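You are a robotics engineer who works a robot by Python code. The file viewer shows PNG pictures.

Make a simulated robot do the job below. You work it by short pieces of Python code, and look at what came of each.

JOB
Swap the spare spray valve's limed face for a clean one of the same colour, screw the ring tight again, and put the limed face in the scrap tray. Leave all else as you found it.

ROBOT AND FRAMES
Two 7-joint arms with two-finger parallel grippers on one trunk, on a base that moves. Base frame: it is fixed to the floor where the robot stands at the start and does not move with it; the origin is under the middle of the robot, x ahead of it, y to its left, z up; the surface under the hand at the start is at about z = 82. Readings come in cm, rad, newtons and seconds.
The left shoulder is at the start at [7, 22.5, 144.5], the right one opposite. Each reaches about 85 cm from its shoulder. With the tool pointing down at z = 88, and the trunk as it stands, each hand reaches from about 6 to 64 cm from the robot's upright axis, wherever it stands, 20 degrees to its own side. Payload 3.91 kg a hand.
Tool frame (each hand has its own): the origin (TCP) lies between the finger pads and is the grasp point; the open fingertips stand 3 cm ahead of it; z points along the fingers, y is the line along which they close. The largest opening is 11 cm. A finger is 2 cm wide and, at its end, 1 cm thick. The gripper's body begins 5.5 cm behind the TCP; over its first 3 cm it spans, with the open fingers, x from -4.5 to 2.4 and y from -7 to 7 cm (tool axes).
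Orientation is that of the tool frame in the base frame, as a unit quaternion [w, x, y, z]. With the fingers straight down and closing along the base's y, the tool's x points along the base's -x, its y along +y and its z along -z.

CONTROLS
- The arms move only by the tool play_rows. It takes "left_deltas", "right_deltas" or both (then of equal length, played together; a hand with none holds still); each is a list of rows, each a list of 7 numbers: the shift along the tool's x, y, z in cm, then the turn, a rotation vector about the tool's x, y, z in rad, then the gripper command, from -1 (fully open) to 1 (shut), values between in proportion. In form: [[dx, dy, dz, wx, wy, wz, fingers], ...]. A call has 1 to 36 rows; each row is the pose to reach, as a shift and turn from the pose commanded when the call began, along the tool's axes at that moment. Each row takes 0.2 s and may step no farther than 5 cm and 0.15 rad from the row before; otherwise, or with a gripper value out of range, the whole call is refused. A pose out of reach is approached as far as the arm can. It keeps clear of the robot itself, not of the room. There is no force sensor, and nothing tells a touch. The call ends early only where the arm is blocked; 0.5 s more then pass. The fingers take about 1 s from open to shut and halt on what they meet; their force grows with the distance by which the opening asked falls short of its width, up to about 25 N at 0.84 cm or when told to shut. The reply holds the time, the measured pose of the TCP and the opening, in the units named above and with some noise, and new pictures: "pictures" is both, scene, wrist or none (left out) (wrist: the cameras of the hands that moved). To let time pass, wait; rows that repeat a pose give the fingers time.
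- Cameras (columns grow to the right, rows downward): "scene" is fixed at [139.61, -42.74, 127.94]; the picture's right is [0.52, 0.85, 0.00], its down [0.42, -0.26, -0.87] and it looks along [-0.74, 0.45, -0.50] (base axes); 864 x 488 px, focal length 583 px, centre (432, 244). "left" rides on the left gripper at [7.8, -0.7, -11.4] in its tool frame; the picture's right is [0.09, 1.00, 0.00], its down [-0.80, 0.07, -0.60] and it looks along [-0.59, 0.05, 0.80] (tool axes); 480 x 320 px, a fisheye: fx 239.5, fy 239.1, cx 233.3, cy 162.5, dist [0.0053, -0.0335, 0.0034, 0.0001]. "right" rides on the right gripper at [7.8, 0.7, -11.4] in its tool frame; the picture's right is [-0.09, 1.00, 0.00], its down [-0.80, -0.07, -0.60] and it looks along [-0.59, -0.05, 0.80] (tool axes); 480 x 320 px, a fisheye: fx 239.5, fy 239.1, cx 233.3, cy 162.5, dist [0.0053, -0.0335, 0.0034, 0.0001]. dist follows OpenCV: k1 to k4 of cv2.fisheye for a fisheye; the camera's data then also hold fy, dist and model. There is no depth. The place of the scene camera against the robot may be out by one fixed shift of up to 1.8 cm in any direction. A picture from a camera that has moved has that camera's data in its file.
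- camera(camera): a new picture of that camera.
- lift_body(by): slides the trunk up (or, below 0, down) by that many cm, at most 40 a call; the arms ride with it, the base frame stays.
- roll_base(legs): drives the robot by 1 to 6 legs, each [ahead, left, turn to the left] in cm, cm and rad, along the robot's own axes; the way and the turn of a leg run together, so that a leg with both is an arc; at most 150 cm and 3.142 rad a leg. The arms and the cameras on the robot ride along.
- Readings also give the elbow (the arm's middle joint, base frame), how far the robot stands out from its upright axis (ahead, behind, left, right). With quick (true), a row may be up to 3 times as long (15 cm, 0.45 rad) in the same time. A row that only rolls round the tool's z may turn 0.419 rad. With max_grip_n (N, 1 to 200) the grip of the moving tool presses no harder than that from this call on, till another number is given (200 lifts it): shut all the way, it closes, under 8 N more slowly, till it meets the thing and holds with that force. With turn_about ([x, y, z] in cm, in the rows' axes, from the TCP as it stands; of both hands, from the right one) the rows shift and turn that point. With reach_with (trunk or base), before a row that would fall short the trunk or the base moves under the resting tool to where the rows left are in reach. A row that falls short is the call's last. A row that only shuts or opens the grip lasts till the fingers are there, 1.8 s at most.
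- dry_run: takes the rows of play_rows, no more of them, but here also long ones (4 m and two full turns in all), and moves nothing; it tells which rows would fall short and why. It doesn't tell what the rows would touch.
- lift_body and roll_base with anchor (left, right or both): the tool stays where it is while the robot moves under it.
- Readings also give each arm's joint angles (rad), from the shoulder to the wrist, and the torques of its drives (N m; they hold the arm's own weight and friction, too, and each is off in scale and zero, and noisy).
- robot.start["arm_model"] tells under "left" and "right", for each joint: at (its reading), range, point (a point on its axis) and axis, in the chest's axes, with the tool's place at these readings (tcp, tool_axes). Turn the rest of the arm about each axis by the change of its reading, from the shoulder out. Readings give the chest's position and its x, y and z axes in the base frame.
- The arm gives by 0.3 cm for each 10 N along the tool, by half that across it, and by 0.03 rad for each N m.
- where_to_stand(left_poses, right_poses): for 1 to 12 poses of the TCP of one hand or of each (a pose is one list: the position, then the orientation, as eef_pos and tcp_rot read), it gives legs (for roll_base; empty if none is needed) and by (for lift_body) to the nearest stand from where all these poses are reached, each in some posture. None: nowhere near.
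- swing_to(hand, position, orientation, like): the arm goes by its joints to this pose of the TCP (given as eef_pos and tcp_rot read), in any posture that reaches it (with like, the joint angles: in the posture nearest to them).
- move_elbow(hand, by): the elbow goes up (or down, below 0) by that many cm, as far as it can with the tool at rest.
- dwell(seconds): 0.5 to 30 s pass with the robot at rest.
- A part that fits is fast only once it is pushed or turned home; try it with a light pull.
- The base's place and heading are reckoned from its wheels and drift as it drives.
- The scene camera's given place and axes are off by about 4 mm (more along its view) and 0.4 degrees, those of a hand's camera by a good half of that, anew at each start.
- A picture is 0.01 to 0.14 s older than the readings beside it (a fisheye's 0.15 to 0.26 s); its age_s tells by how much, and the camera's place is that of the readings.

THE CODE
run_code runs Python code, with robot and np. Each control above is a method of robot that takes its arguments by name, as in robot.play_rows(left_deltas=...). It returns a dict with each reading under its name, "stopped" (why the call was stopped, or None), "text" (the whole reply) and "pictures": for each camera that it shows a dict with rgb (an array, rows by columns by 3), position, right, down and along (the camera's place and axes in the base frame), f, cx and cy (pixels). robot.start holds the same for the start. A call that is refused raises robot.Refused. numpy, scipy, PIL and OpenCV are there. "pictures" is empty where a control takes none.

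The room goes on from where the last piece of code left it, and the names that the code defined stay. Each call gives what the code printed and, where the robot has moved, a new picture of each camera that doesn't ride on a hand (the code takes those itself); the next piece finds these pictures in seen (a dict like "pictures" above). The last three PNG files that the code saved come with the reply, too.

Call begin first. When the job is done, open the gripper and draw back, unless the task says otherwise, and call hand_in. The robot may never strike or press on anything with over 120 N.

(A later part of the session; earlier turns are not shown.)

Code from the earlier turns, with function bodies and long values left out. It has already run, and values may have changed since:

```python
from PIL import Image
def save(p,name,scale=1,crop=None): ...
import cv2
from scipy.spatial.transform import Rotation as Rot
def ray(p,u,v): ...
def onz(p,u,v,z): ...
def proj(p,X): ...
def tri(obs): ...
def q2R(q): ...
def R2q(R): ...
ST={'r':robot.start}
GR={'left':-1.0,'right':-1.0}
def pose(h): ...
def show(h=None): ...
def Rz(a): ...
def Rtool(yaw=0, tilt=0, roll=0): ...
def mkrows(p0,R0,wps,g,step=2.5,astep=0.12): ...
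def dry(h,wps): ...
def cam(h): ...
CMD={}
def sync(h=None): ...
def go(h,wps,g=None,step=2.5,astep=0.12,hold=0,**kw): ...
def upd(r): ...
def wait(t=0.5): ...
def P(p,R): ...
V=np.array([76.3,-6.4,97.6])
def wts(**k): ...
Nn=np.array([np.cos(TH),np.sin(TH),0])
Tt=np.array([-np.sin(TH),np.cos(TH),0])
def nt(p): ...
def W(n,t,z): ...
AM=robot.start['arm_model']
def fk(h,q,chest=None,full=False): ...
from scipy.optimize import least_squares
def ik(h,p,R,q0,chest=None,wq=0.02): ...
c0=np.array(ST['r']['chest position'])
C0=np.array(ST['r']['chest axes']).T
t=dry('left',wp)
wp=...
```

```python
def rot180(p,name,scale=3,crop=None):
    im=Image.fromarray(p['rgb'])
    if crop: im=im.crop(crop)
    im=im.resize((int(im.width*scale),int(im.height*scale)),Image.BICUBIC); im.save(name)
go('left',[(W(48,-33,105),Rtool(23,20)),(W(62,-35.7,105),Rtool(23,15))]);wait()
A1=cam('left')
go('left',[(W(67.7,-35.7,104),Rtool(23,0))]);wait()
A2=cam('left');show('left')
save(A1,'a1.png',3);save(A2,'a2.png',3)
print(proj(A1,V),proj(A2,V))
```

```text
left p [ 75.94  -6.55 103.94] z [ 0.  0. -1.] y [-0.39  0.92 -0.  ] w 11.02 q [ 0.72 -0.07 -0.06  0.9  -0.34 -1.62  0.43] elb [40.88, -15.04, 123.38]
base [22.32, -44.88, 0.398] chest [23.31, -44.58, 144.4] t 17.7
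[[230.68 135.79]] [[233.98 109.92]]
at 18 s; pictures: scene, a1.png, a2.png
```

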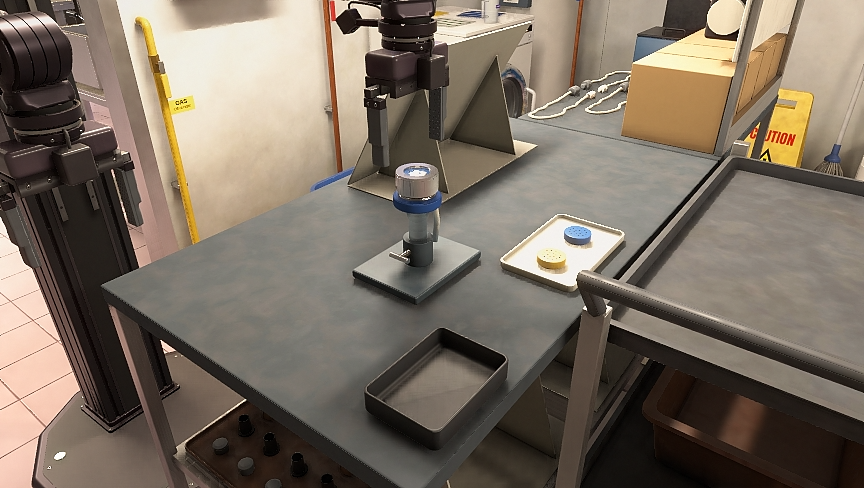

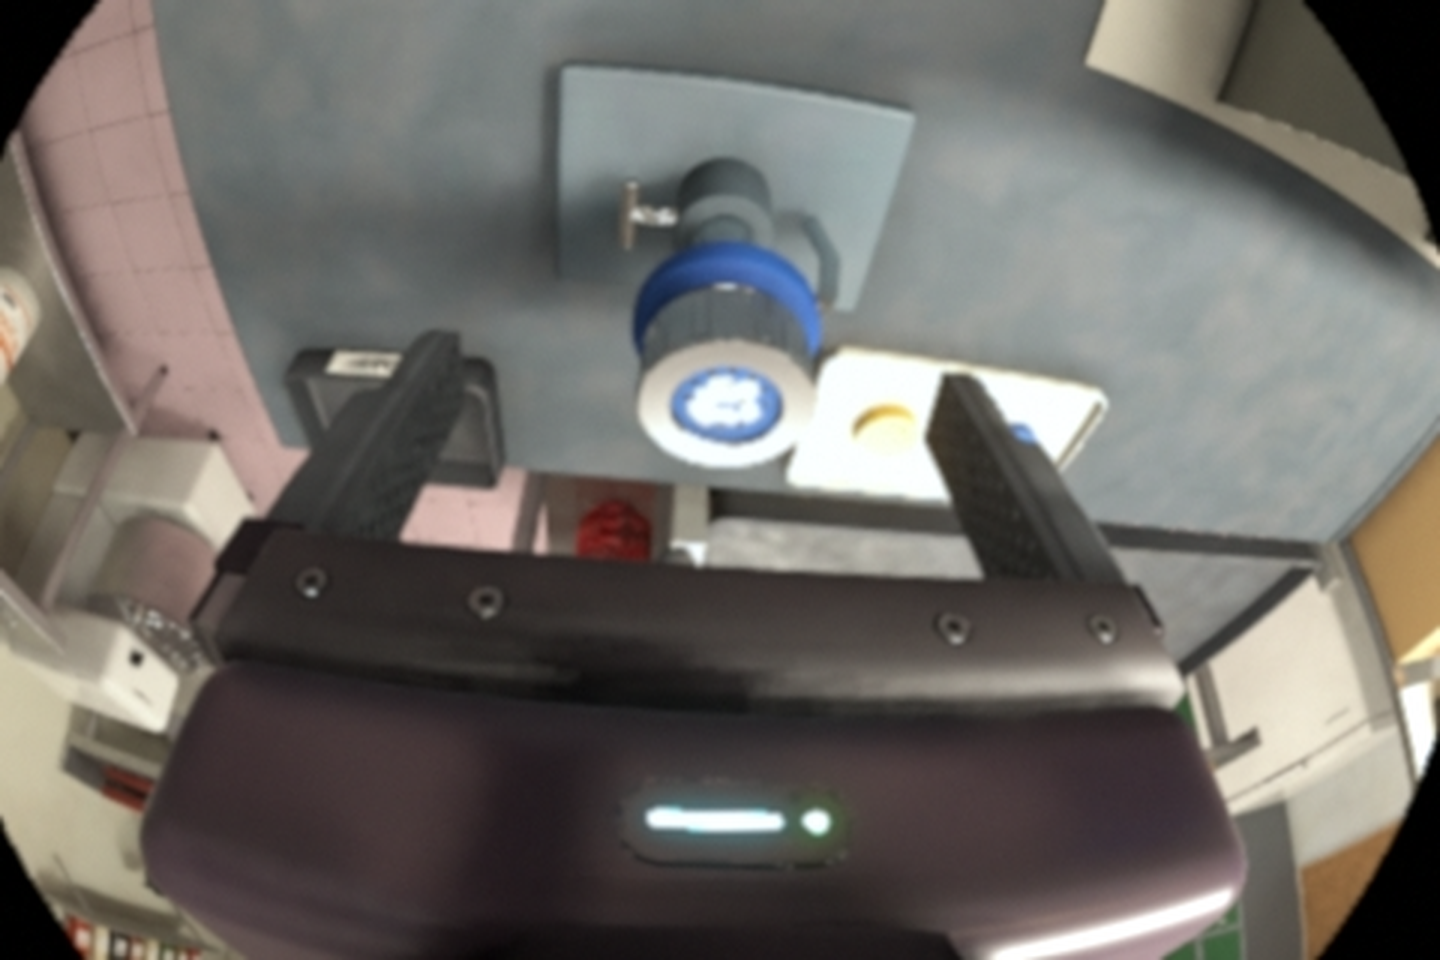

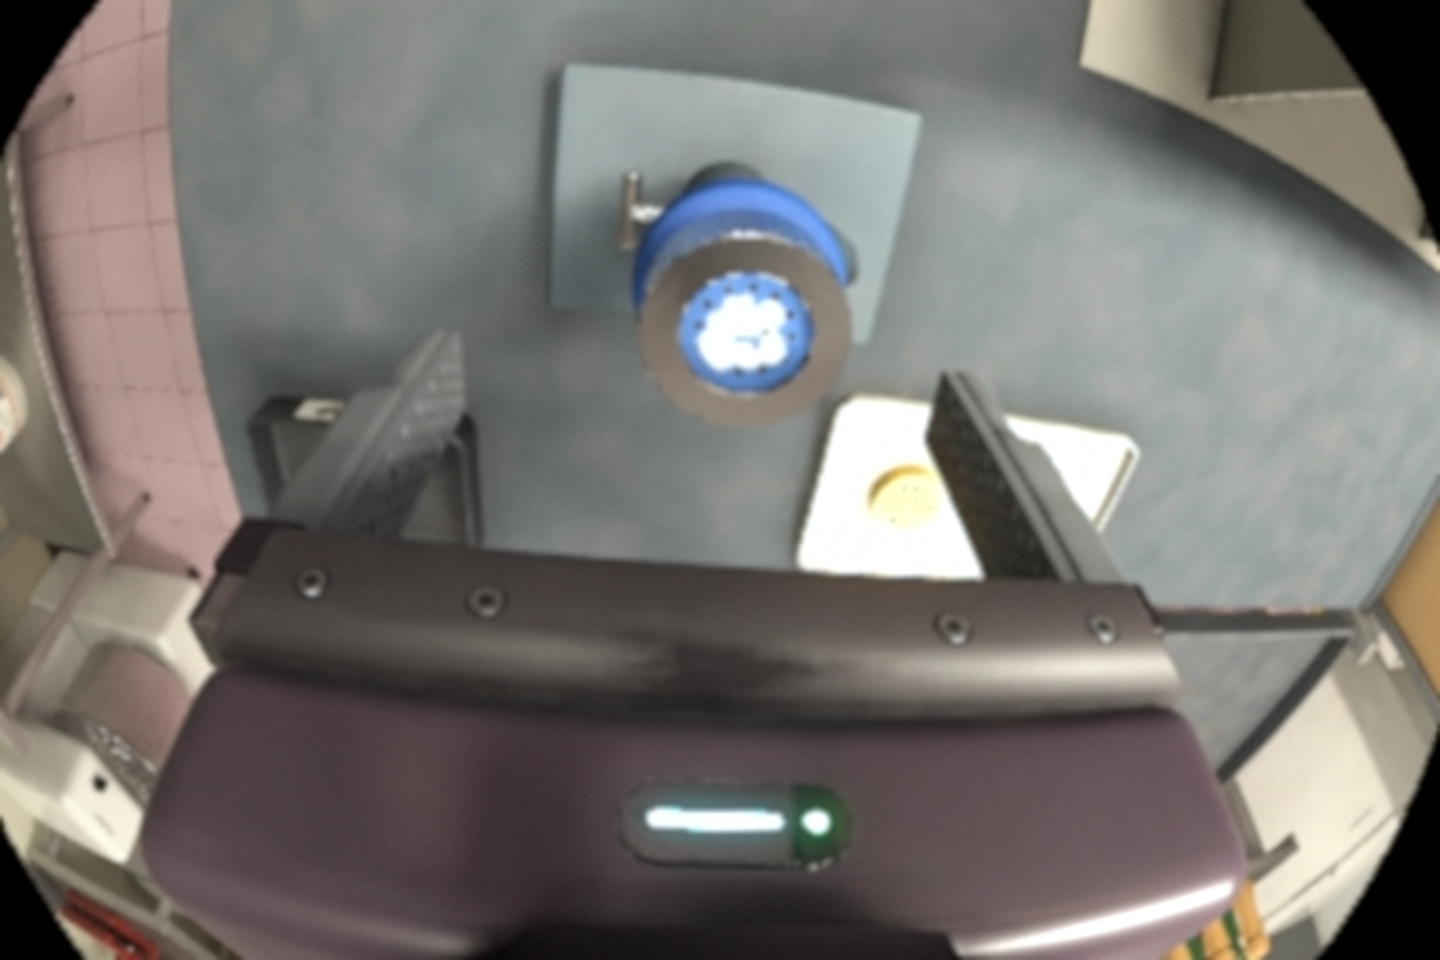

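```python
print(tri([(A1,726/3-.33,403/3-.33),(A2,746/3-.33,331/3-.33)]), onz(A2,746/3-.33,331/3-.33,97.6))
def ortho(p,c,z,half=5,ppc=40):
    n=int(2*half*ppc)
    a=(np.arange(n)-n/2+.5)/ppc
    # image up = +n, image left = +t
    NN,TT=np.meshgrid(-a,-a,indexing='ij')
    X=np.array([c[0],c[1],0])+NN[...,None]*Nn+TT[...,None]*Tt; X[...,2]=z
    uv=proj(p,X.reshape(-1,3)).reshape(n,n,2).astype(np.float32)
    return cv2.remap(p['rgb'],uv[...,0],uv[...,1],cv2.INTER_CUBIC)
def orthos(ps,c,z,rs=(),half=5,ppc=40,name='o.png',cols=3):
    ims=[]
    for p in ps:
        im=np.ascontiguousarray(ortho(p,c,z,half,ppc));m=im.shape[0]//2
        for r_ in rs:
            for a in range(0,360,10):
                cv2.circle(im,(int(round(m-.5+r_*ppc*np.cos(np.radians(a)))),int(round(m-.5+r_*ppc*np.sin(np.radians(a))))),1,(255,0,0),-1)
        cv2.drawMarker(im,(m,m),(0,255,0),cv2.MARKER_CROSS,12,1)
        ims.append(im)
    while len(ims)%cols and len(ims)>cols: ims.append(np.zeros_like(ims[0]))
    rows=[np.hstack(ims[i:i+cols]) for i in range(0,len(ims),cols)]
    Image.fromarray(np.vstack(rows)).save(name)
V=onz(A2,746/3-.33,331/3-.33,97.6)
def rollwp(p,a0,a1,yaw=23):
    n=int(np.ceil(abs(a1-a0)/60))
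    return [(np.array(p,float),Rtool(yaw,0,a0+(a1-a0)*i/n)) for i in range(1,n+1)]
ph=np.r_[V[:2],103]
print(dry('left',[(ph,Rtool(23))]+rollwp(ph,0,-140)))
print(dry('left',[(ph,Rtool(23))]+rollwp(ph,0,185)))
```

```text
[75.94 -5.32 97.16] [75.76 -5.38 97.6 ]
every row is in reach
every row is in reach
at 18 s; pictures: scene
```

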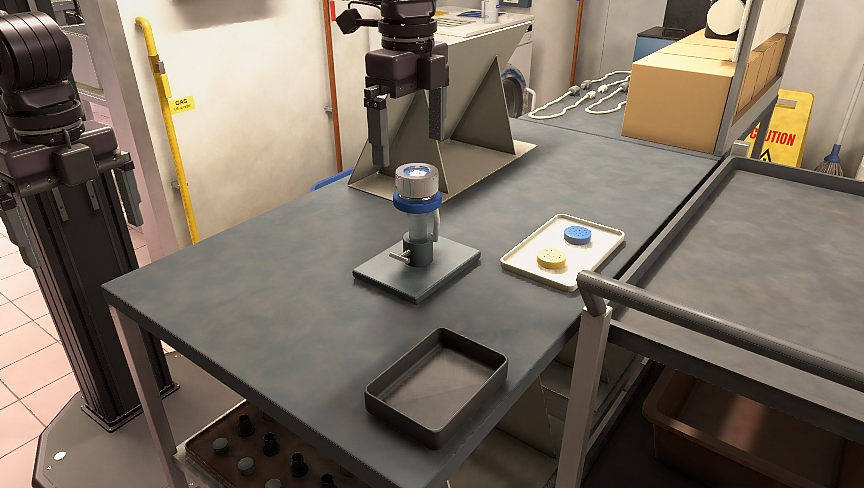

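```python
V=np.array([75.9,-5.35,97.3]);ph=np.r_[V[:2],103]
B=[];BP=[]
go('left',[(ph,Rtool(23))]+rollwp(ph,0,-90));wait();B.append(cam('left'));BP.append(pose('left'));show('left')
for a0,a1 in ((-90,0),(0,90),(90,180)):
    go('left',rollwp(ph,a0,a1));wait();B.append(cam('left'));BP.append(pose('left'));show('left')
orthos(B+[A1,A2],V,97.3,rs=(1.8,2.9))
save(B[-1],'b.png',3)
```

```text
left p [ 75.62  -5.44 103.03] z [ 0. -0. -1.] y [-0.92 -0.39 -0.  ] w 11.02 q [ 0.73 -0.12 -0.14  0.85  0.46 -1.58  1.29] elb [41.69, -16.69, 123.77]
base [22.32, -44.88, 0.398] chest [23.3, -44.59, 144.4] t 22.3
left p [ 75.62  -5.36 103.05] z [-0.  0. -1.] y [-0.39  0.92  0.  ] w 11.02 q [ 0.72 -0.06 -0.06  0.88 -0.28 -1.6   0.37] elb [40.45, -14.82, 123.3]
base [22.32, -44.88, 0.398] chest [23.29, -44.58, 144.4] t 26.0
left p [ 75.54  -5.48 102.95] z [ 0.  0. -1.] y [0.92 0.39 0.  ] w 11.02 q [ 0.9   0.03 -0.13  0.61 -1.02 -1.42 -0.5 ] elb [42.83, -11.03, 127.24]
base [22.32, -44.88, 0.398] chest [23.33, -44.57, 144.41] t 30.4
left p [ 75.49  -5.46 102.92] z [-0.  0. -1.] y [ 0.39 -0.92 -0.  ] w 11.02 q [ 1.08  0.08 -0.48  0.38 -1.23 -1.08 -1.77] elb [45.07, -9.25, 132.25]
base [22.32, -44.88, 0.398] chest [23.35, -44.57, 144.41] t 34.7
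at 35 s; pictures: scene, o.png, b.png
```

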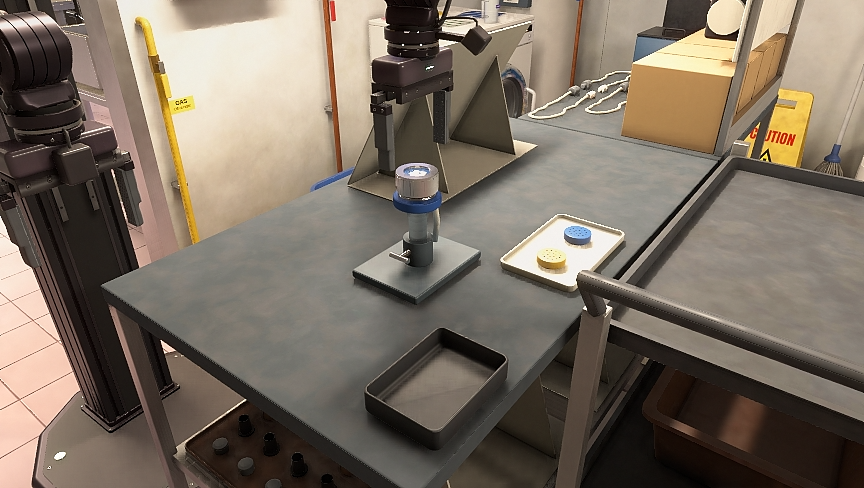

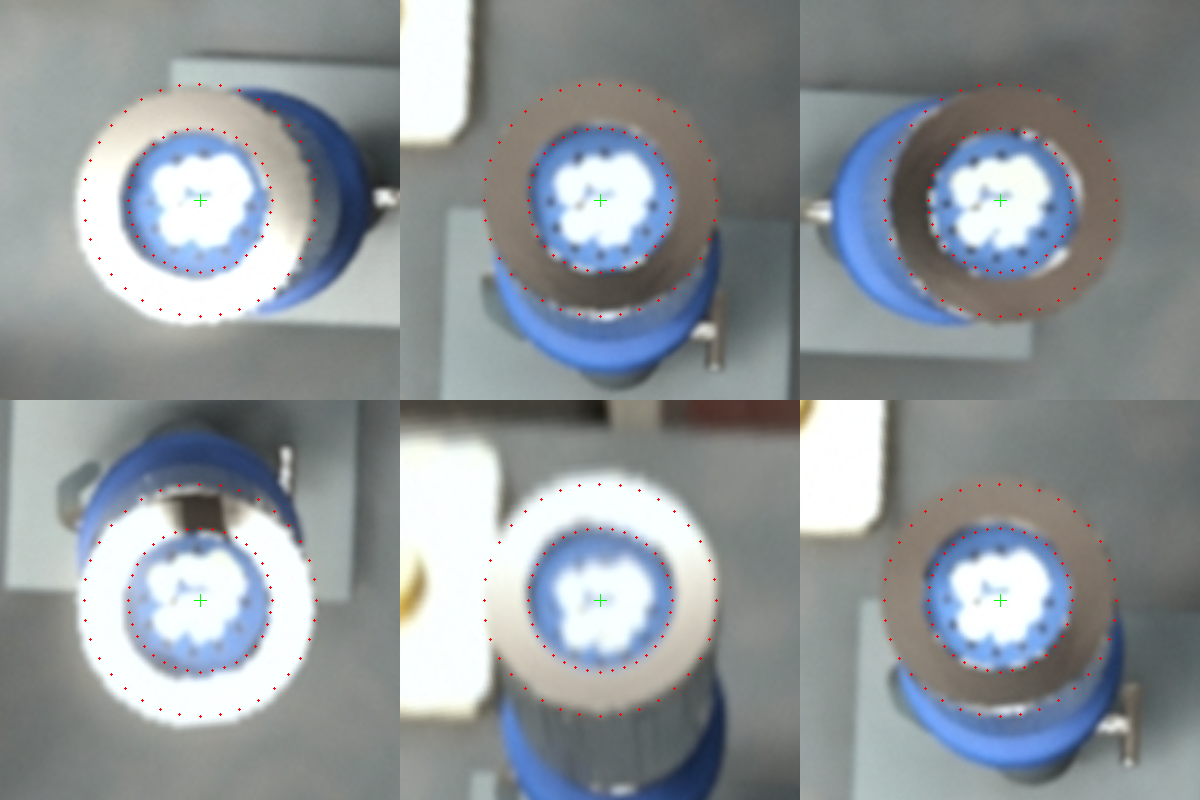

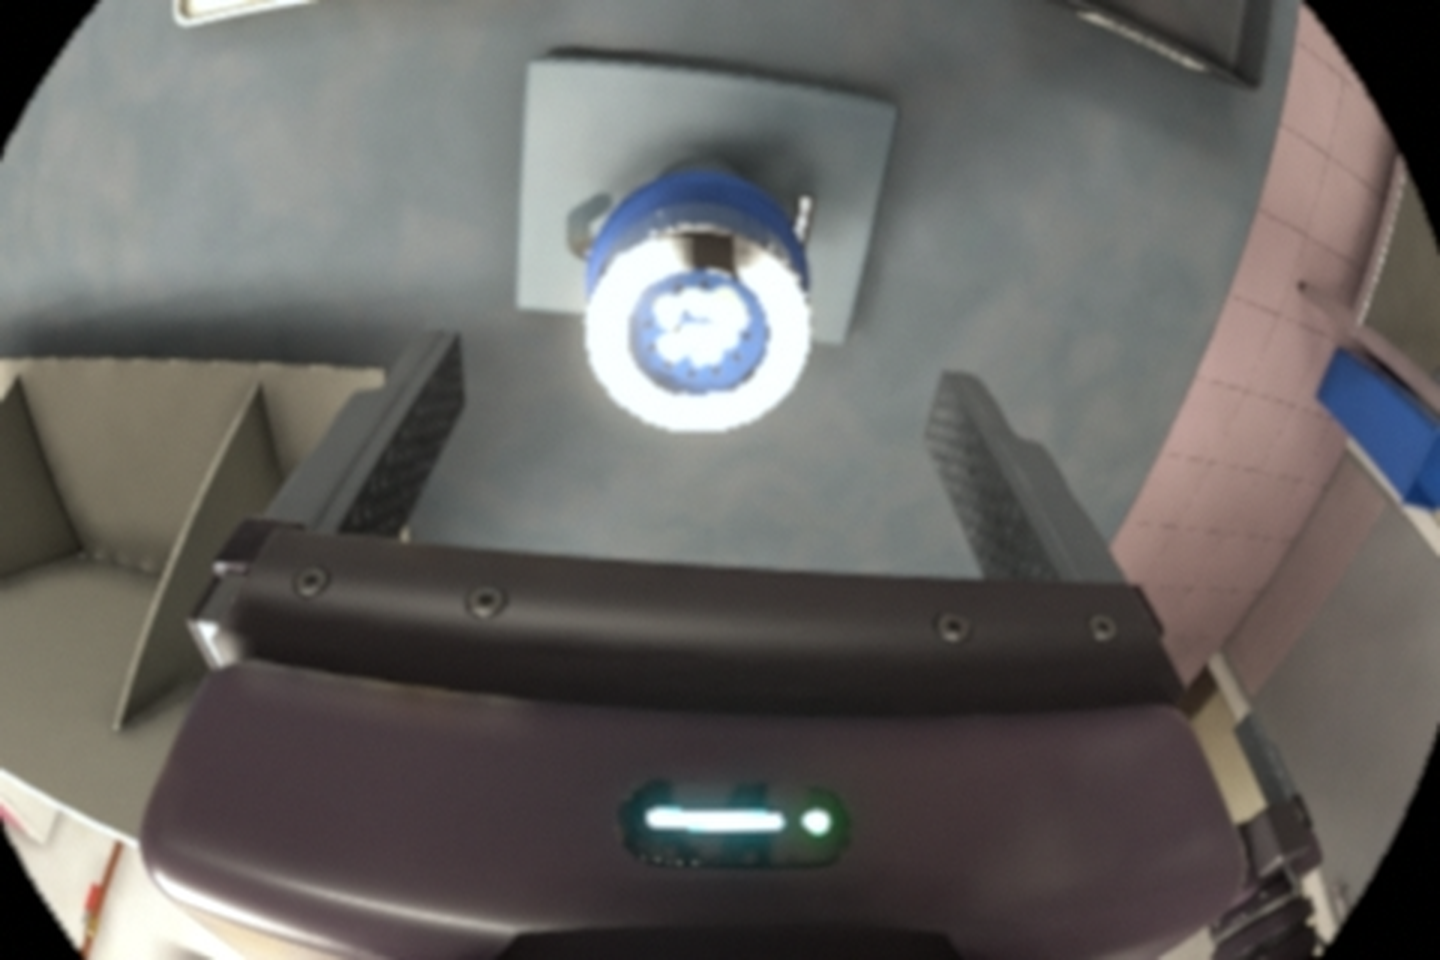

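```python
V=np.array([75.86,-5.35,97.6])
def circ(c,z,r,n=72):
    a=np.linspace(0,2*np.pi,n,endpoint=False)
    return np.stack([c[0]+r*np.cos(a),c[1]+r*np.sin(a),np.full(n,z)],1)
def overlay(p,ptsl,box,scale,name=None):
    im=np.array(Image.fromarray(p['rgb']).crop(box).resize(((box[2]-box[0])*scale,(box[3]-box[1])*scale),Image.BICUBIC))
    cols=[(255,0,0),(0,255,0),(255,255,0),(255,0,255),(0,255,255),(255,128,0)]
    for i,pts in enumerate(ptsl):
        for u,v in proj(p,pts):
            cv2.circle(im,(int(round((u-box[0]+.5)*scale)),int(round((v-box[1]+.5)*scale))),1,cols[i%6],-1)
    if name: Image.fromarray(im).save(name)
    return im
sc_=seen['scene'];S0=sc_
Vs=onz(sc_,416.8,170.5,97.6);print(Vs)
overlay(sc_,[circ(Vs,97.6,2.85),circ(Vs,94.6,2.85),circ(Vs,93.8,3.35),circ(Vs,83.3,2.1)],(370,150,470,280),8,'s.png')
overlay(A1,[circ(V,97.6,2.85),circ(V,94.6,2.85),circ(V,93.8,3.35),circ(V,83.3,2.1)],(190,40,300,170),8,'a1.png')
```

```text
[76.1  -6.37 97.6 ]
at 35 s; pictures: s.png, a1.png
```

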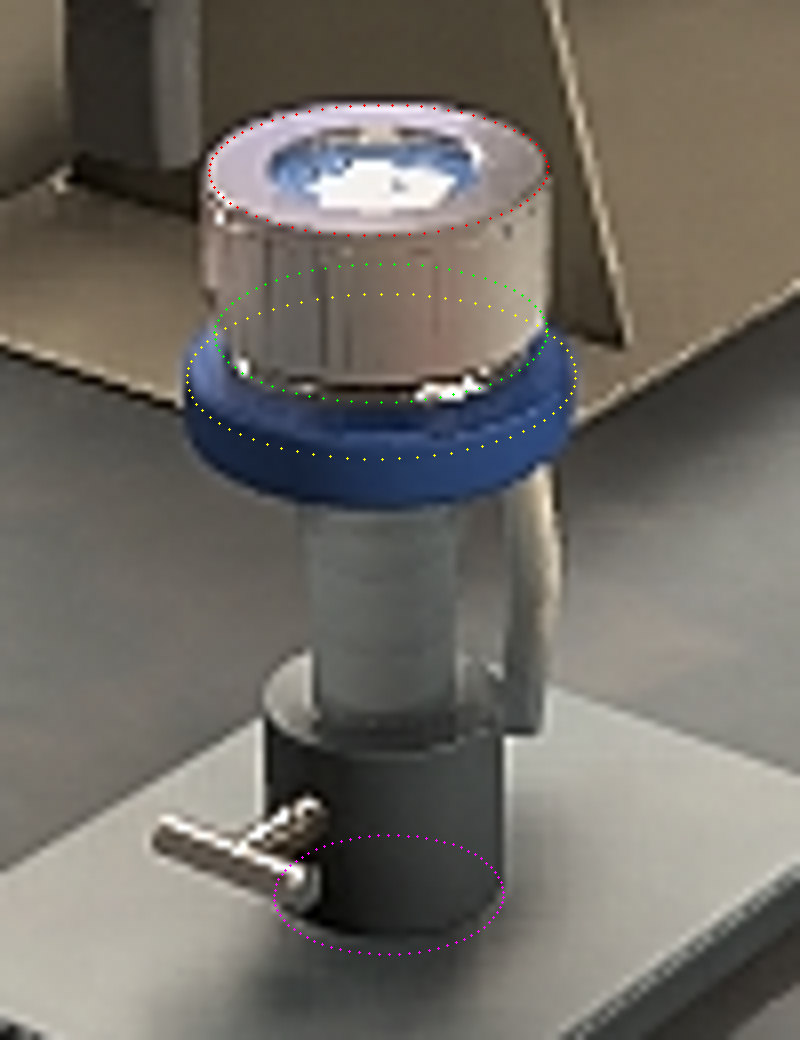

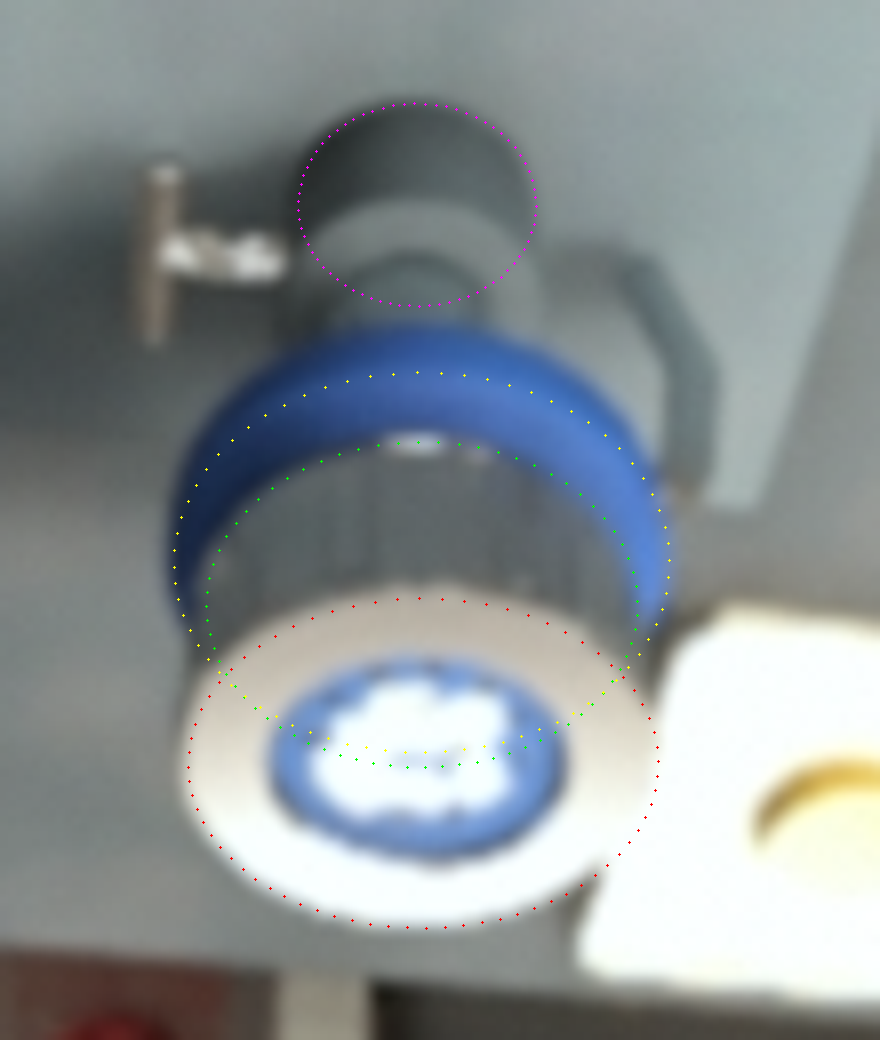

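```python
r=upd(robot.lift_body(by=-8,anchor='both'));show()
def avgpose(h,n=4):
    ps=[];Rs=[]
    for i in range(n):
        wait(0.5);p,R=pose(h);ps.append(p);Rs.append(R)
    return np.mean(ps,0),Rot.from_matrix(np.array(Rs)).mean().as_matrix()
def resync(h,n=3):
    CMD[h]=avgpose(h,n); return CMD[h]
resync('left');resync('right',1)
print(CMD['left'])
go('left',[(np.r_[V[:2],102],Rtool(23,0,180))])
p,R=avgpose('left');print(p-V,Rot.from_matrix(R@Rtool(23,0,180).T).as_rotvec()*100)
pg=np.r_[V[:2],98.2]
print(dry('left',[(pg,Rtool(23,0,180))]+rollwp(pg,180,-140)))
```

```text
left p [ 75.49  -5.46 102.92] z [-0.  0. -1.] y [ 0.39 -0.92 -0.  ] w 11.02 q [ 1.08  0.08 -0.48  0.38 -1.23 -1.08 -1.77] elb [45.07, -9.25, 132.25]
right p [ 67.15 -45.33  97.28] z [-0. -0. -1.] y [-0.39  0.92  0.  ] w 11.0 q [-0.14  0.02 -0.14  1.83  0.02 -1.68  0.13] elb [36.07, -64.4, 114.29]
base [22.32, -44.88, 0.398] chest [23.34, -44.57, 144.41] t 35.2
(array([ 75.49,  -5.46, 102.92]), array([[ 0.92,  0.39, -0.  ],
       [ 0.39, -0.92,  0.  ],
       [-0.  , -0.  , -1.  ]]))
[0.2  0.02 4.64] [-0.16 -0.24  0.12]
left hand would fall short: row 15, 16, 17, 18 (row 15: joint 4, 7 at its end (1 is at the shoulder); short by 0.1 cm and 2.059 rad; another posture of the arm reaches the last pose; with reach_with the robot looks for a place from which the rows are in reach)
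at 40 s; pictures: scene
```

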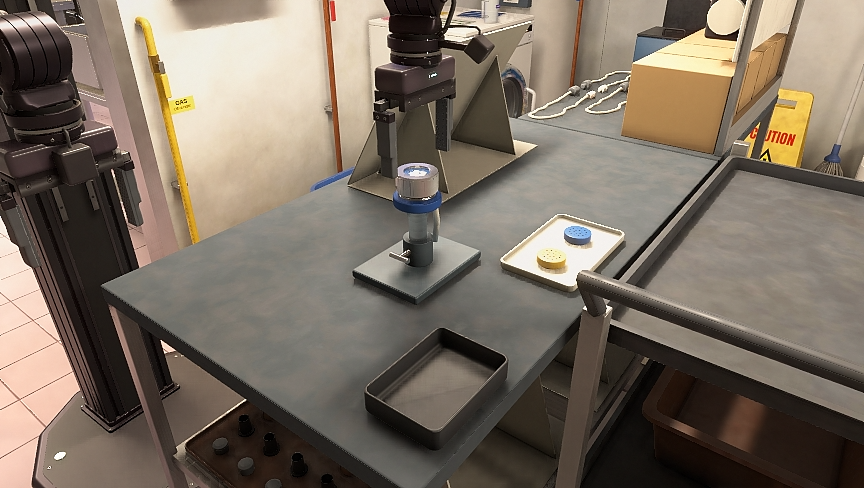

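```python
print(r['text'])
show()
```

```text
clock: 35.2
left_eef_pos: [75.49, -5.46, 102.92]
left_tcp_rot: [-0.001, 0.98, 0.2, -0.001]
left_grip_width: 11.02
left_joint angles: [1.084, 0.079, -0.485, 0.375, -1.225, -1.082, -1.775]
left_joint torques: [18.79, -0.67, 2.44, 6.53, -0.11, -0.02, -0.08]
left_elbow: [45.07, -9.25, 132.25]
right_eef_pos: [67.15, -45.33, 97.28]
right_tcp_rot: [-0.001, -0.199, 0.98, 0.0]
right_grip_width: 11.0
right_joint angles: [-0.145, 0.023, -0.145, 1.829, 0.017, -1.681, 0.129]
right_joint torques: [4.35, -1.54, 0.81, 12.16, 0.09, -0.13, -0.09]
right_elbow: [36.07, -64.4, 114.29]
right hand out of reach, approached as far as the arm can: row 1
trunk travel left (down, up): [-93.9, 0.1]
robot x, y, heading: [22.32, -44.88, 0.398]
stands out: [74.3, 26.5, 30.6, 28.3]
chest position: [23.34, -44.57, 144.41]
chest axes: [[0.921, 0.3896, -0.0041], [-0.3896, 0.921, 0.0], [0.0037, 0.0016, 1.0]]
left p [ 76.07  -5.33 102.24] z [ 0. -0. -1.] y [ 0.39 -0.92  0.  ] w 11.02 q [ 1.09  0.07 -0.49  0.33 -1.15 -1.06 -1.85] elb [45.27, -9.85, 132.25]
right p [ 67.15 -45.33  97.28] z [-0. -0. -1.] y [-0.39  0.92  0.  ] w 11.0 q [-0.14  0.02 -0.14  1.83  0.02 -1.68  0.13] elb [36.07, -64.4, 114.29]
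base [22.32, -44.88, 0.398] chest [23.34, -44.57, 144.41] t 39.9
at 40 s; pictures: none, as the robot has not moved
```

```python
for yaw,n_,t_ in ((73,57,-48),(83,59,-50),(63,55,-46)):
    wp=[(W(50,-64,103),Rtool(35,30)),(W(n_,t_,107),Rtool(yaw,60))]
    print(yaw,dry('right',wp))
```

```text
73 every row is in reach
83 every row is in reach
63 every row is in reach
at 40 s; pictures: scene
```

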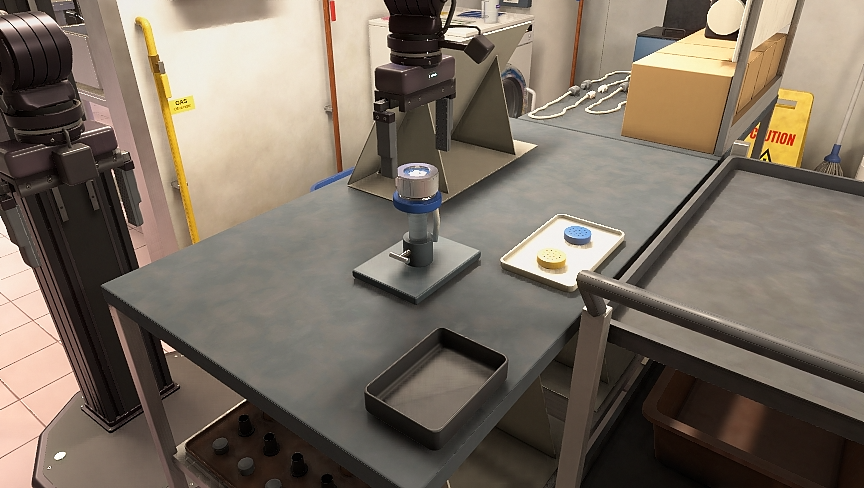

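```python
print(nt(V))
go('right',[(W(50,-64,103),Rtool(35,30)),(W(57,-48,107),Rtool(73,60))])
r=upd(robot.lift_body(by=-8,anchor='left'));show()
CMD['right']=pose('right')
wait()
R1=cam('right');save(R1,'r.png',3)
print(dry('left',[(pg,Rtool(23,0,180))]+rollwp(pg,180,-140)))
```

```text
[ 67.74 -34.57  97.6 ]
left p [ 76.    -5.25 102.21] z [ 0. -0. -1.] y [ 0.39 -0.92  0.  ] w 11.02 q [ 1.17  0.07 -0.37  0.41 -1.49 -1.2  -1.57] elb [45.87, -8.52, 126.68]
right p [ 71.06 -21.96  99.4 ] z [ 0.25  0.83 -0.5 ] y [-0.96  0.29 -0.  ] w 11.0 q [ 0.   -0.14 -0.07  1.66 -0.78 -0.69 -0.05] elb [37.95, -57.71, 106.66]
base [22.33, -44.88, 0.398] chest [23.29, -44.56, 136.72] t 44.9
left hand would fall short: row 15, 16, 17 (row 15: joint 3, 7 at its end (1 is at the shoulder); short by 0.1 cm and 0.576 rad; another posture of the arm reaches the last pose; with reach_with the robot looks for a place from which the rows are in reach)
at 45 s; pictures: scene, r.png
```

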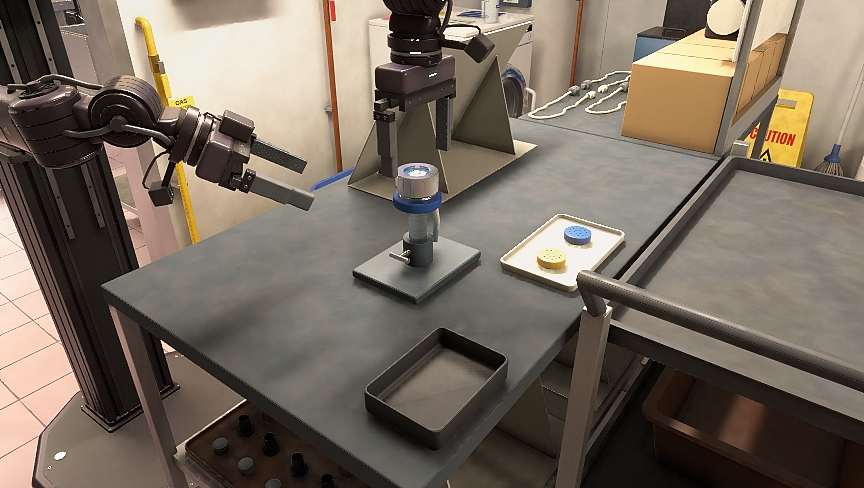

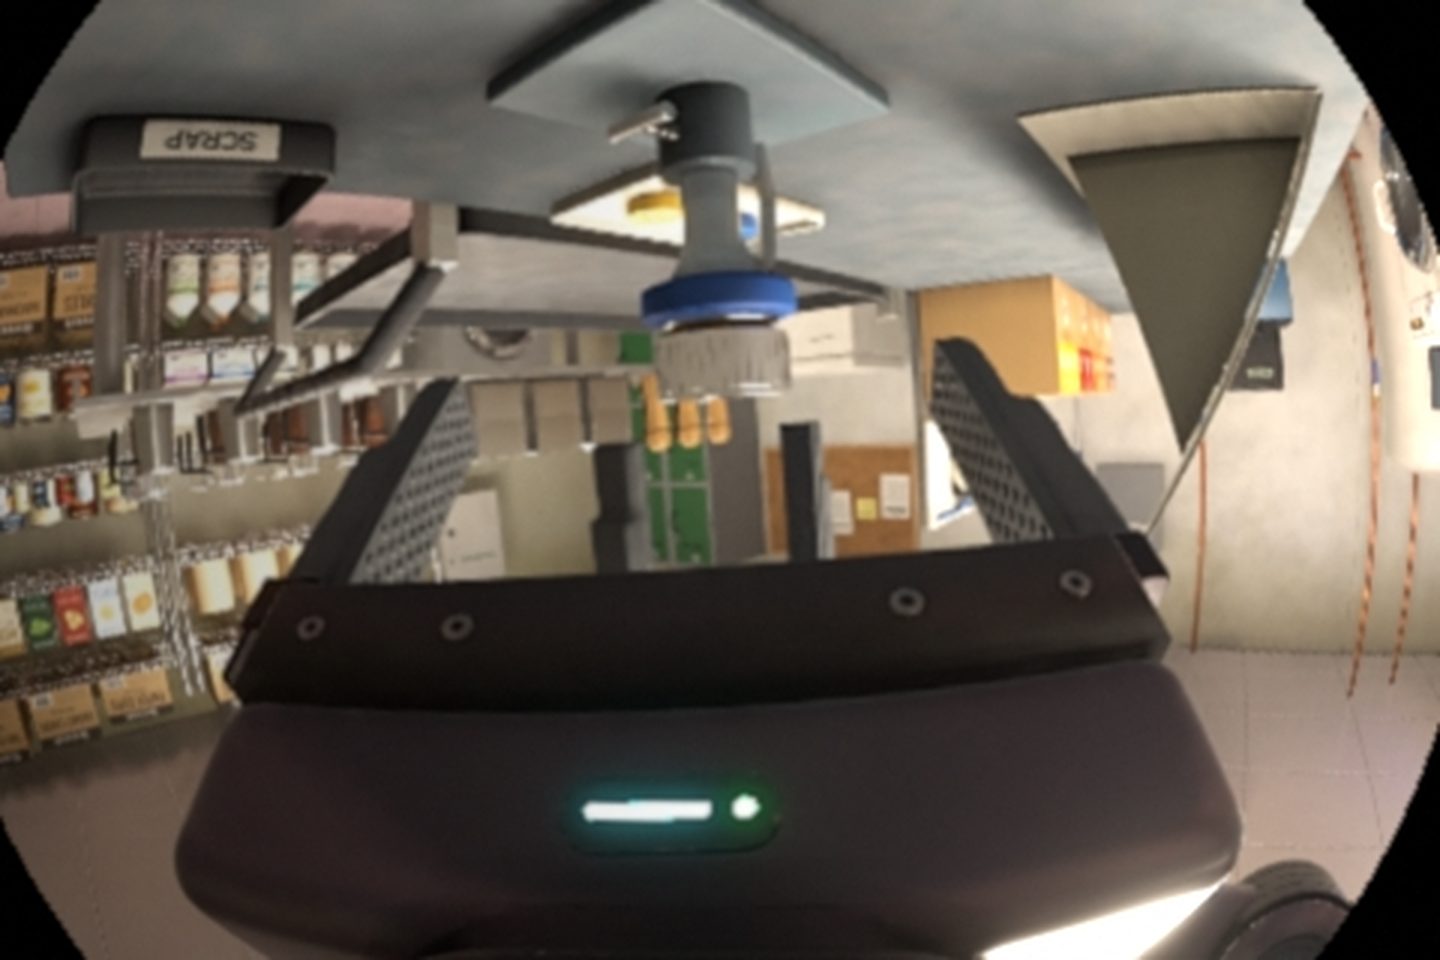

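```python
pa=np.r_[V[:2],102]
off=np.array([-0.17,-0.05,-0.2])
CMD['left']=(CMD['left'][0]-off,CMD['left'][1])
go('left',rollwp(pa,180,0));show('left');print(pose('left')[0]-pa)
go('left',rollwp(pa,0,90));show('left');print(pose('left')[0]-pa)
print(dry('left',[(pg,Rtool(23,0,90))]+rollwp(pg,90,-90)))
go('left',[(pg,Rtool(23,0,90))],step=1.0);wait();show('left');print(pose('left')[0]-pg)
G0=cam('left');R2=cam('right')
orthos([G0],V,97.55,rs=(1.8,2.95),half=8,ppc=50)
def side(p,name='r.png',box=(180,70,300,190),scale=8):
    im=Image.fromarray(p['rgb']).crop(box).rotate(180);im.resize((im.width*scale,im.height*scale),Image.BICUBIC).save(name)
side(R2)
```

```text
left p [ 75.71  -5.46 101.91] z [ 0.01 -0.   -1.  ] y [-0.39  0.92 -0.  ] w 11.02 q [ 0.86 -0.08  0.16  0.83 -1.04 -1.77  0.99] elb [43.29, -13.73, 118.62]
base [22.32, -44.88, 0.398] chest [23.18, -44.5, 136.45] t 51.5
[-0.15 -0.11 -0.09]
left p [ 75.83  -5.31 101.88] z [ 0.  0. -1.] y [0.92 0.39 0.  ] w 11.02 q [ 0.98 -0.03  0.11  0.63 -1.31 -1.68 -0.3 ] elb [44.75, -11.95, 121.27]
base [22.32, -44.88, 0.398] chest [23.19, -44.49, 136.41] t 54.9
[-0.03  0.04 -0.12]
every row is in reach
left p [75.8  -5.38 98.06] z [ 0.  0. -1.] y [0.92 0.39 0.  ] w 11.02 q [ 0.94  0.02 -0.06  0.61 -1.16 -1.51 -0.39] elb [43.5, -11.33, 120.16]
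base [22.32, -44.88, 0.398] chest [23.18, -44.49, 136.41] t 56.7
[-0.06 -0.03 -0.14]
at 57 s; pictures: scene, o.png, r.png
```

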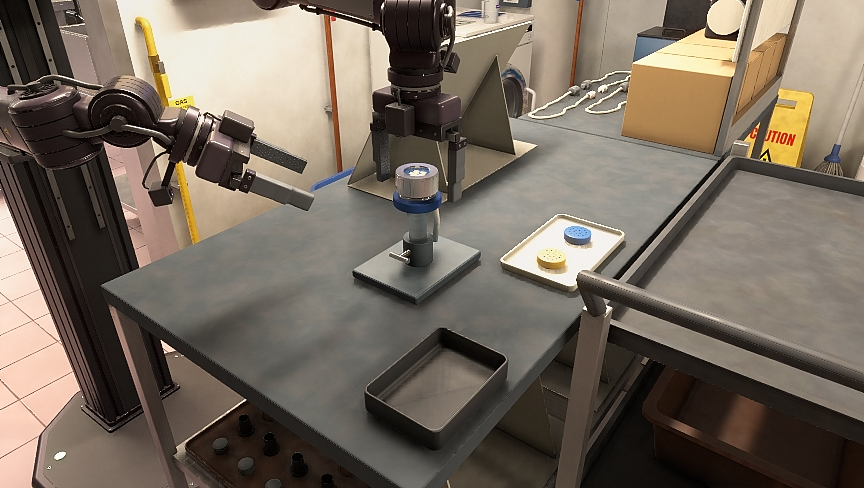

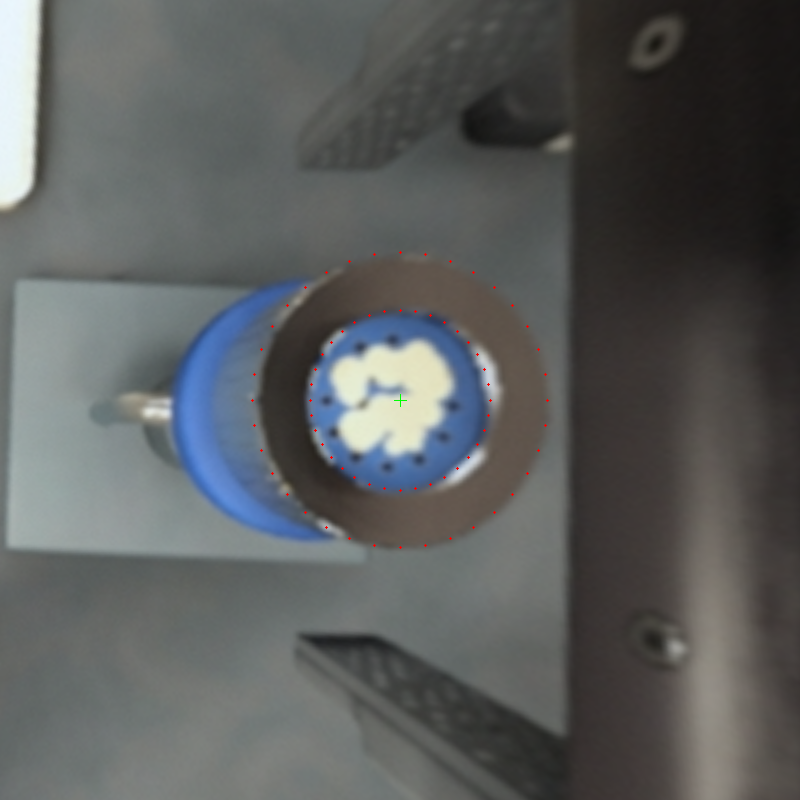

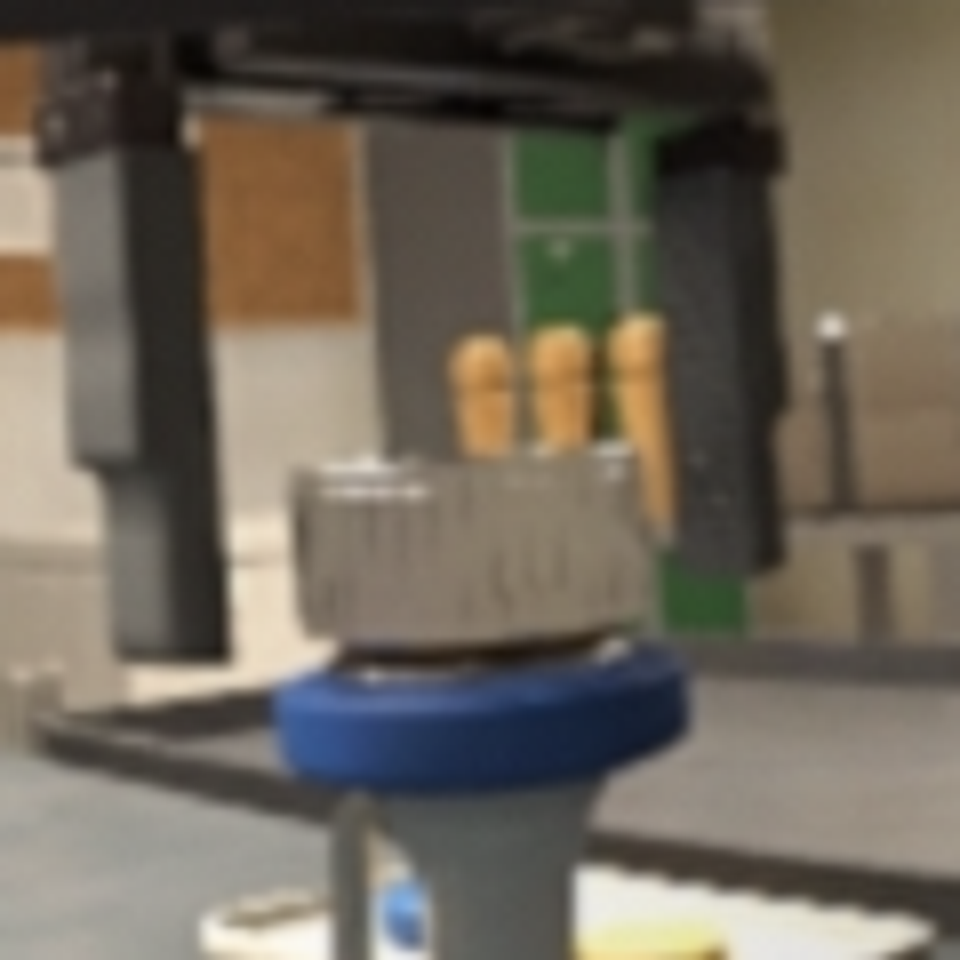

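```python
def grip(h,g,n=1,**kw):
    GR[h]=g
    r=upd(robot.play_rows(**{h+'_deltas':[[0,0,0,0,0,0,float(g)]]*n},**kw)); return r
def gw(w): return 1-2*w/11.0
def tq(h='left'): return np.array(ST['r'][h+'_joint torques'])
print(tq())
grip('left',gw(7));
grip('left',1,n=2);wait();show('left');print(tq())
G1=cam('left');R3=cam('right');S1=cam('scene')
for a in (85,80,75):
    go('left',[(pg,Rtool(23,0,a))],astep=0.04);p,R=pose('left')
    print(a,p-pg,np.degrees(Rot.from_matrix(Rtool(23).T@R).as_rotvec()),tq())
wait()
G2=cam('left');R4=cam('right');S2=cam('scene')
orthos([G1,G2],V,97.55,rs=(1.8,2.95),half=8,ppc=35)
def pair(a,b,box,scale,name,rot=False):
    ims=[Image.fromarray(x['rgb']).crop(box) for x in (a,b)]
    if rot: ims=[i.rotate(180) for i in ims]
    Image.fromarray(np.hstack([np.array(i.resize((i.width*scale,i.height*scale),Image.BICUBIC)) for i in ims])).save(name)
pair(S1,S2,(340,130,500,310),4,'s.png')
```

```text
[18.25 -0.66  1.56  7.63 -0.16 -0.07 -0.04]
left p [75.71 -5.36 98.03] z [ 0. -0. -1.] y [ 0.92  0.39 -0.  ] w 5.77 q [ 0.94  0.02 -0.06  0.61 -1.16 -1.51 -0.4 ] elb [43.87, -11.18, 120.33]
base [22.32, -44.88, 0.398] chest [23.2, -44.57, 136.31] t 59.6
[18.77 -0.79  1.55  8.18  0.1   0.5  -0.08]
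85 [-0.14  0.   -0.16] [ 0.3  -0.2  85.93] [19.59 -0.37  1.76  9.28  0.42  0.57  0.29]
80 [-0.14  0.   -0.16] [ 0.12  0.02 80.74] [19.28 -1.23  1.74  9.06  0.47  0.18  0.25]
75 [-0.13  0.   -0.15] [-0.1  -0.15 75.72] [18.9  -1.94  1.66  8.81  0.28  0.3   0.18]
at 63 s; pictures: scene, o.png, s.png
```

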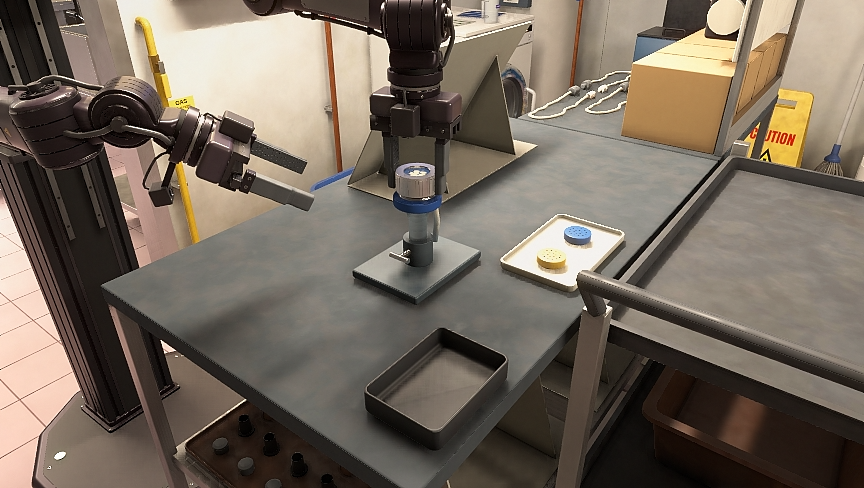

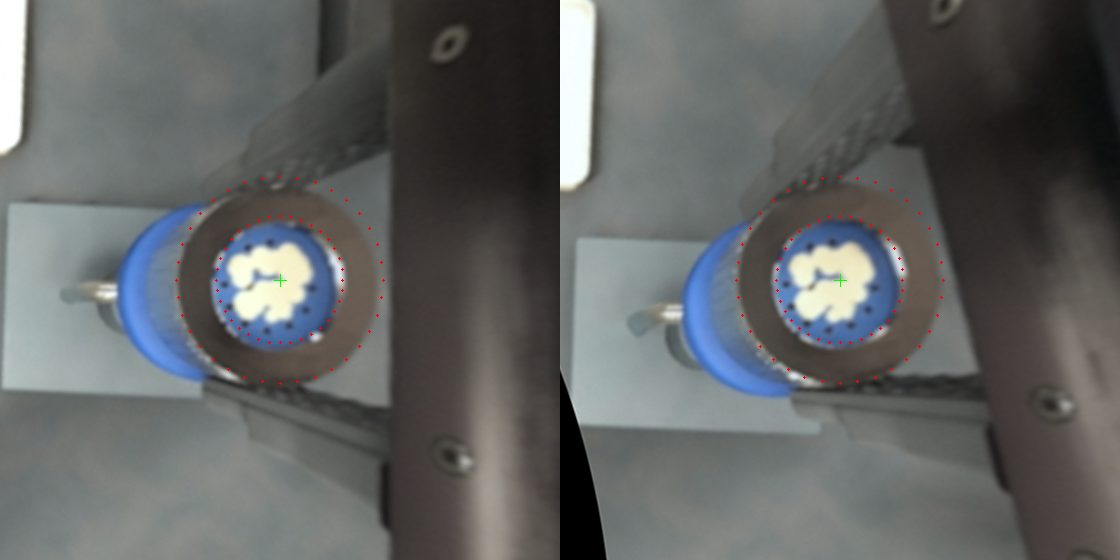

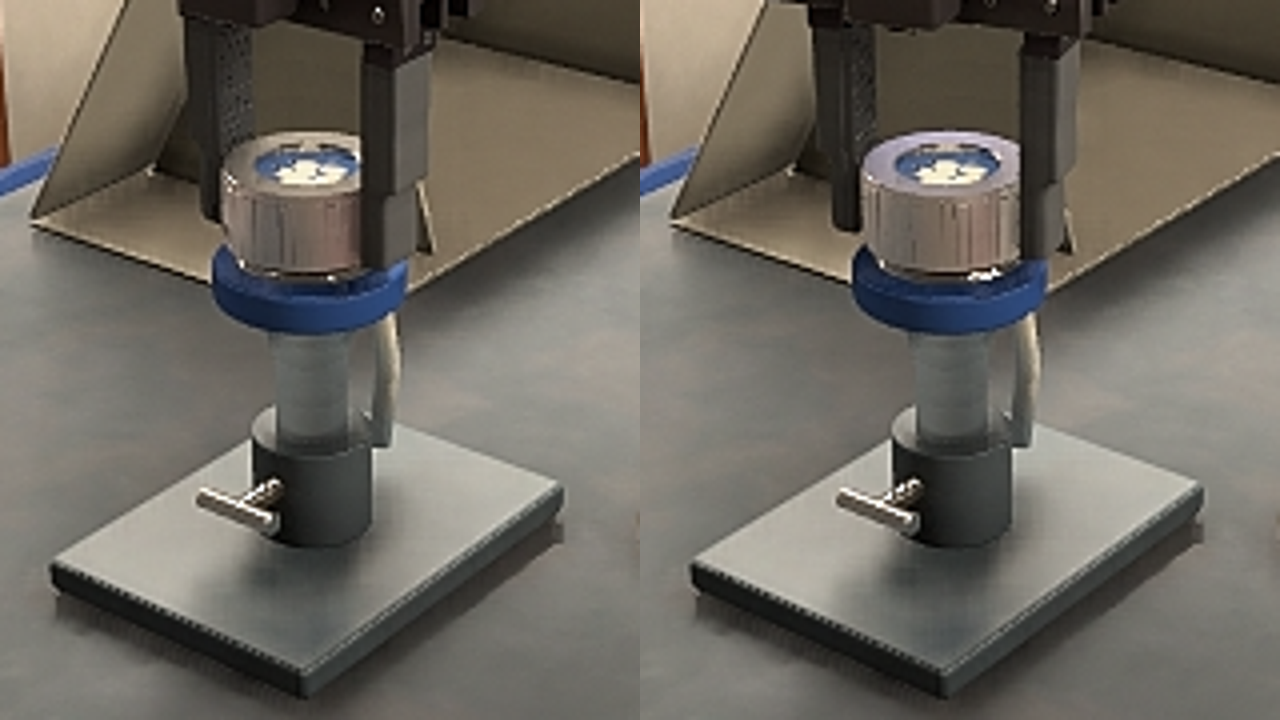

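```python
def rollof(h='left'): 
    p,R=pose(h); M=Rtool(23).T@R; return np.degrees(np.arctan2(M[1,0],M[0,0]))
def log(a,tgt):
    p,R=pose('left'); print(a,'roll %.1f'%rollof(),'dp',p-tgt,'w',ST['r']['left_grip_width'],'tq',tq(),'q',np.array(ST['r']['left_joint angles']))
z=98.2
for a0,a1 in ((75,45),(45,0),(0,-45),(-45,-90)):
    z+=0.3*abs(a1-a0)/360
    tg=np.r_[V[:2],z]
    go('left',[(tg,Rtool(23,0,a1))],astep=0.1);log(a1,tg)
wait()
G3=cam('left');R5=cam('right');S3=cam('scene')
pair(S1,S3,(370,140,470,230),6,'s.png')
pair(R3,R5,(200,80,280,160),8,'r.png',True)
orthos([G1,G3],V,97.55,rs=(1.8,2.95),half=8,ppc=35)
```

```text
45 roll 45.1 dp [-0.11  0.03 -0.17] w 5.77 tq [19.44 -3.14  0.81  9.43  0.06  0.69 -0.02] q [ 0.83 -0.03  0.03  0.79 -0.88 -1.63  0.1 ]
0 roll 0.0 dp [-0.11 -0.02 -0.17] w 5.77 tq [18.19 -3.62  0.42  9.5  -0.16  0.65  0.  ] q [ 0.74 -0.06  0.    0.93 -0.51 -1.67  0.55]
-45 roll -44.8 dp [-0.15  0.02 -0.18] w 5.77 tq [17.8  -4.54  0.08  9.99 -0.18  0.42  0.  ] q [ 0.71 -0.07 -0.07  0.98 -0.12 -1.69  1.  ]
-90 roll -90.2 dp [-0.1   0.12 -0.12] w 5.77 tq [19.05 -4.97 -0.09  9.47 -0.28  0.49  0.  ] q [ 0.72 -0.09 -0.15  0.96  0.28 -1.69  1.46]
at 71 s; pictures: scene, s.png, r.png, o.png
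```

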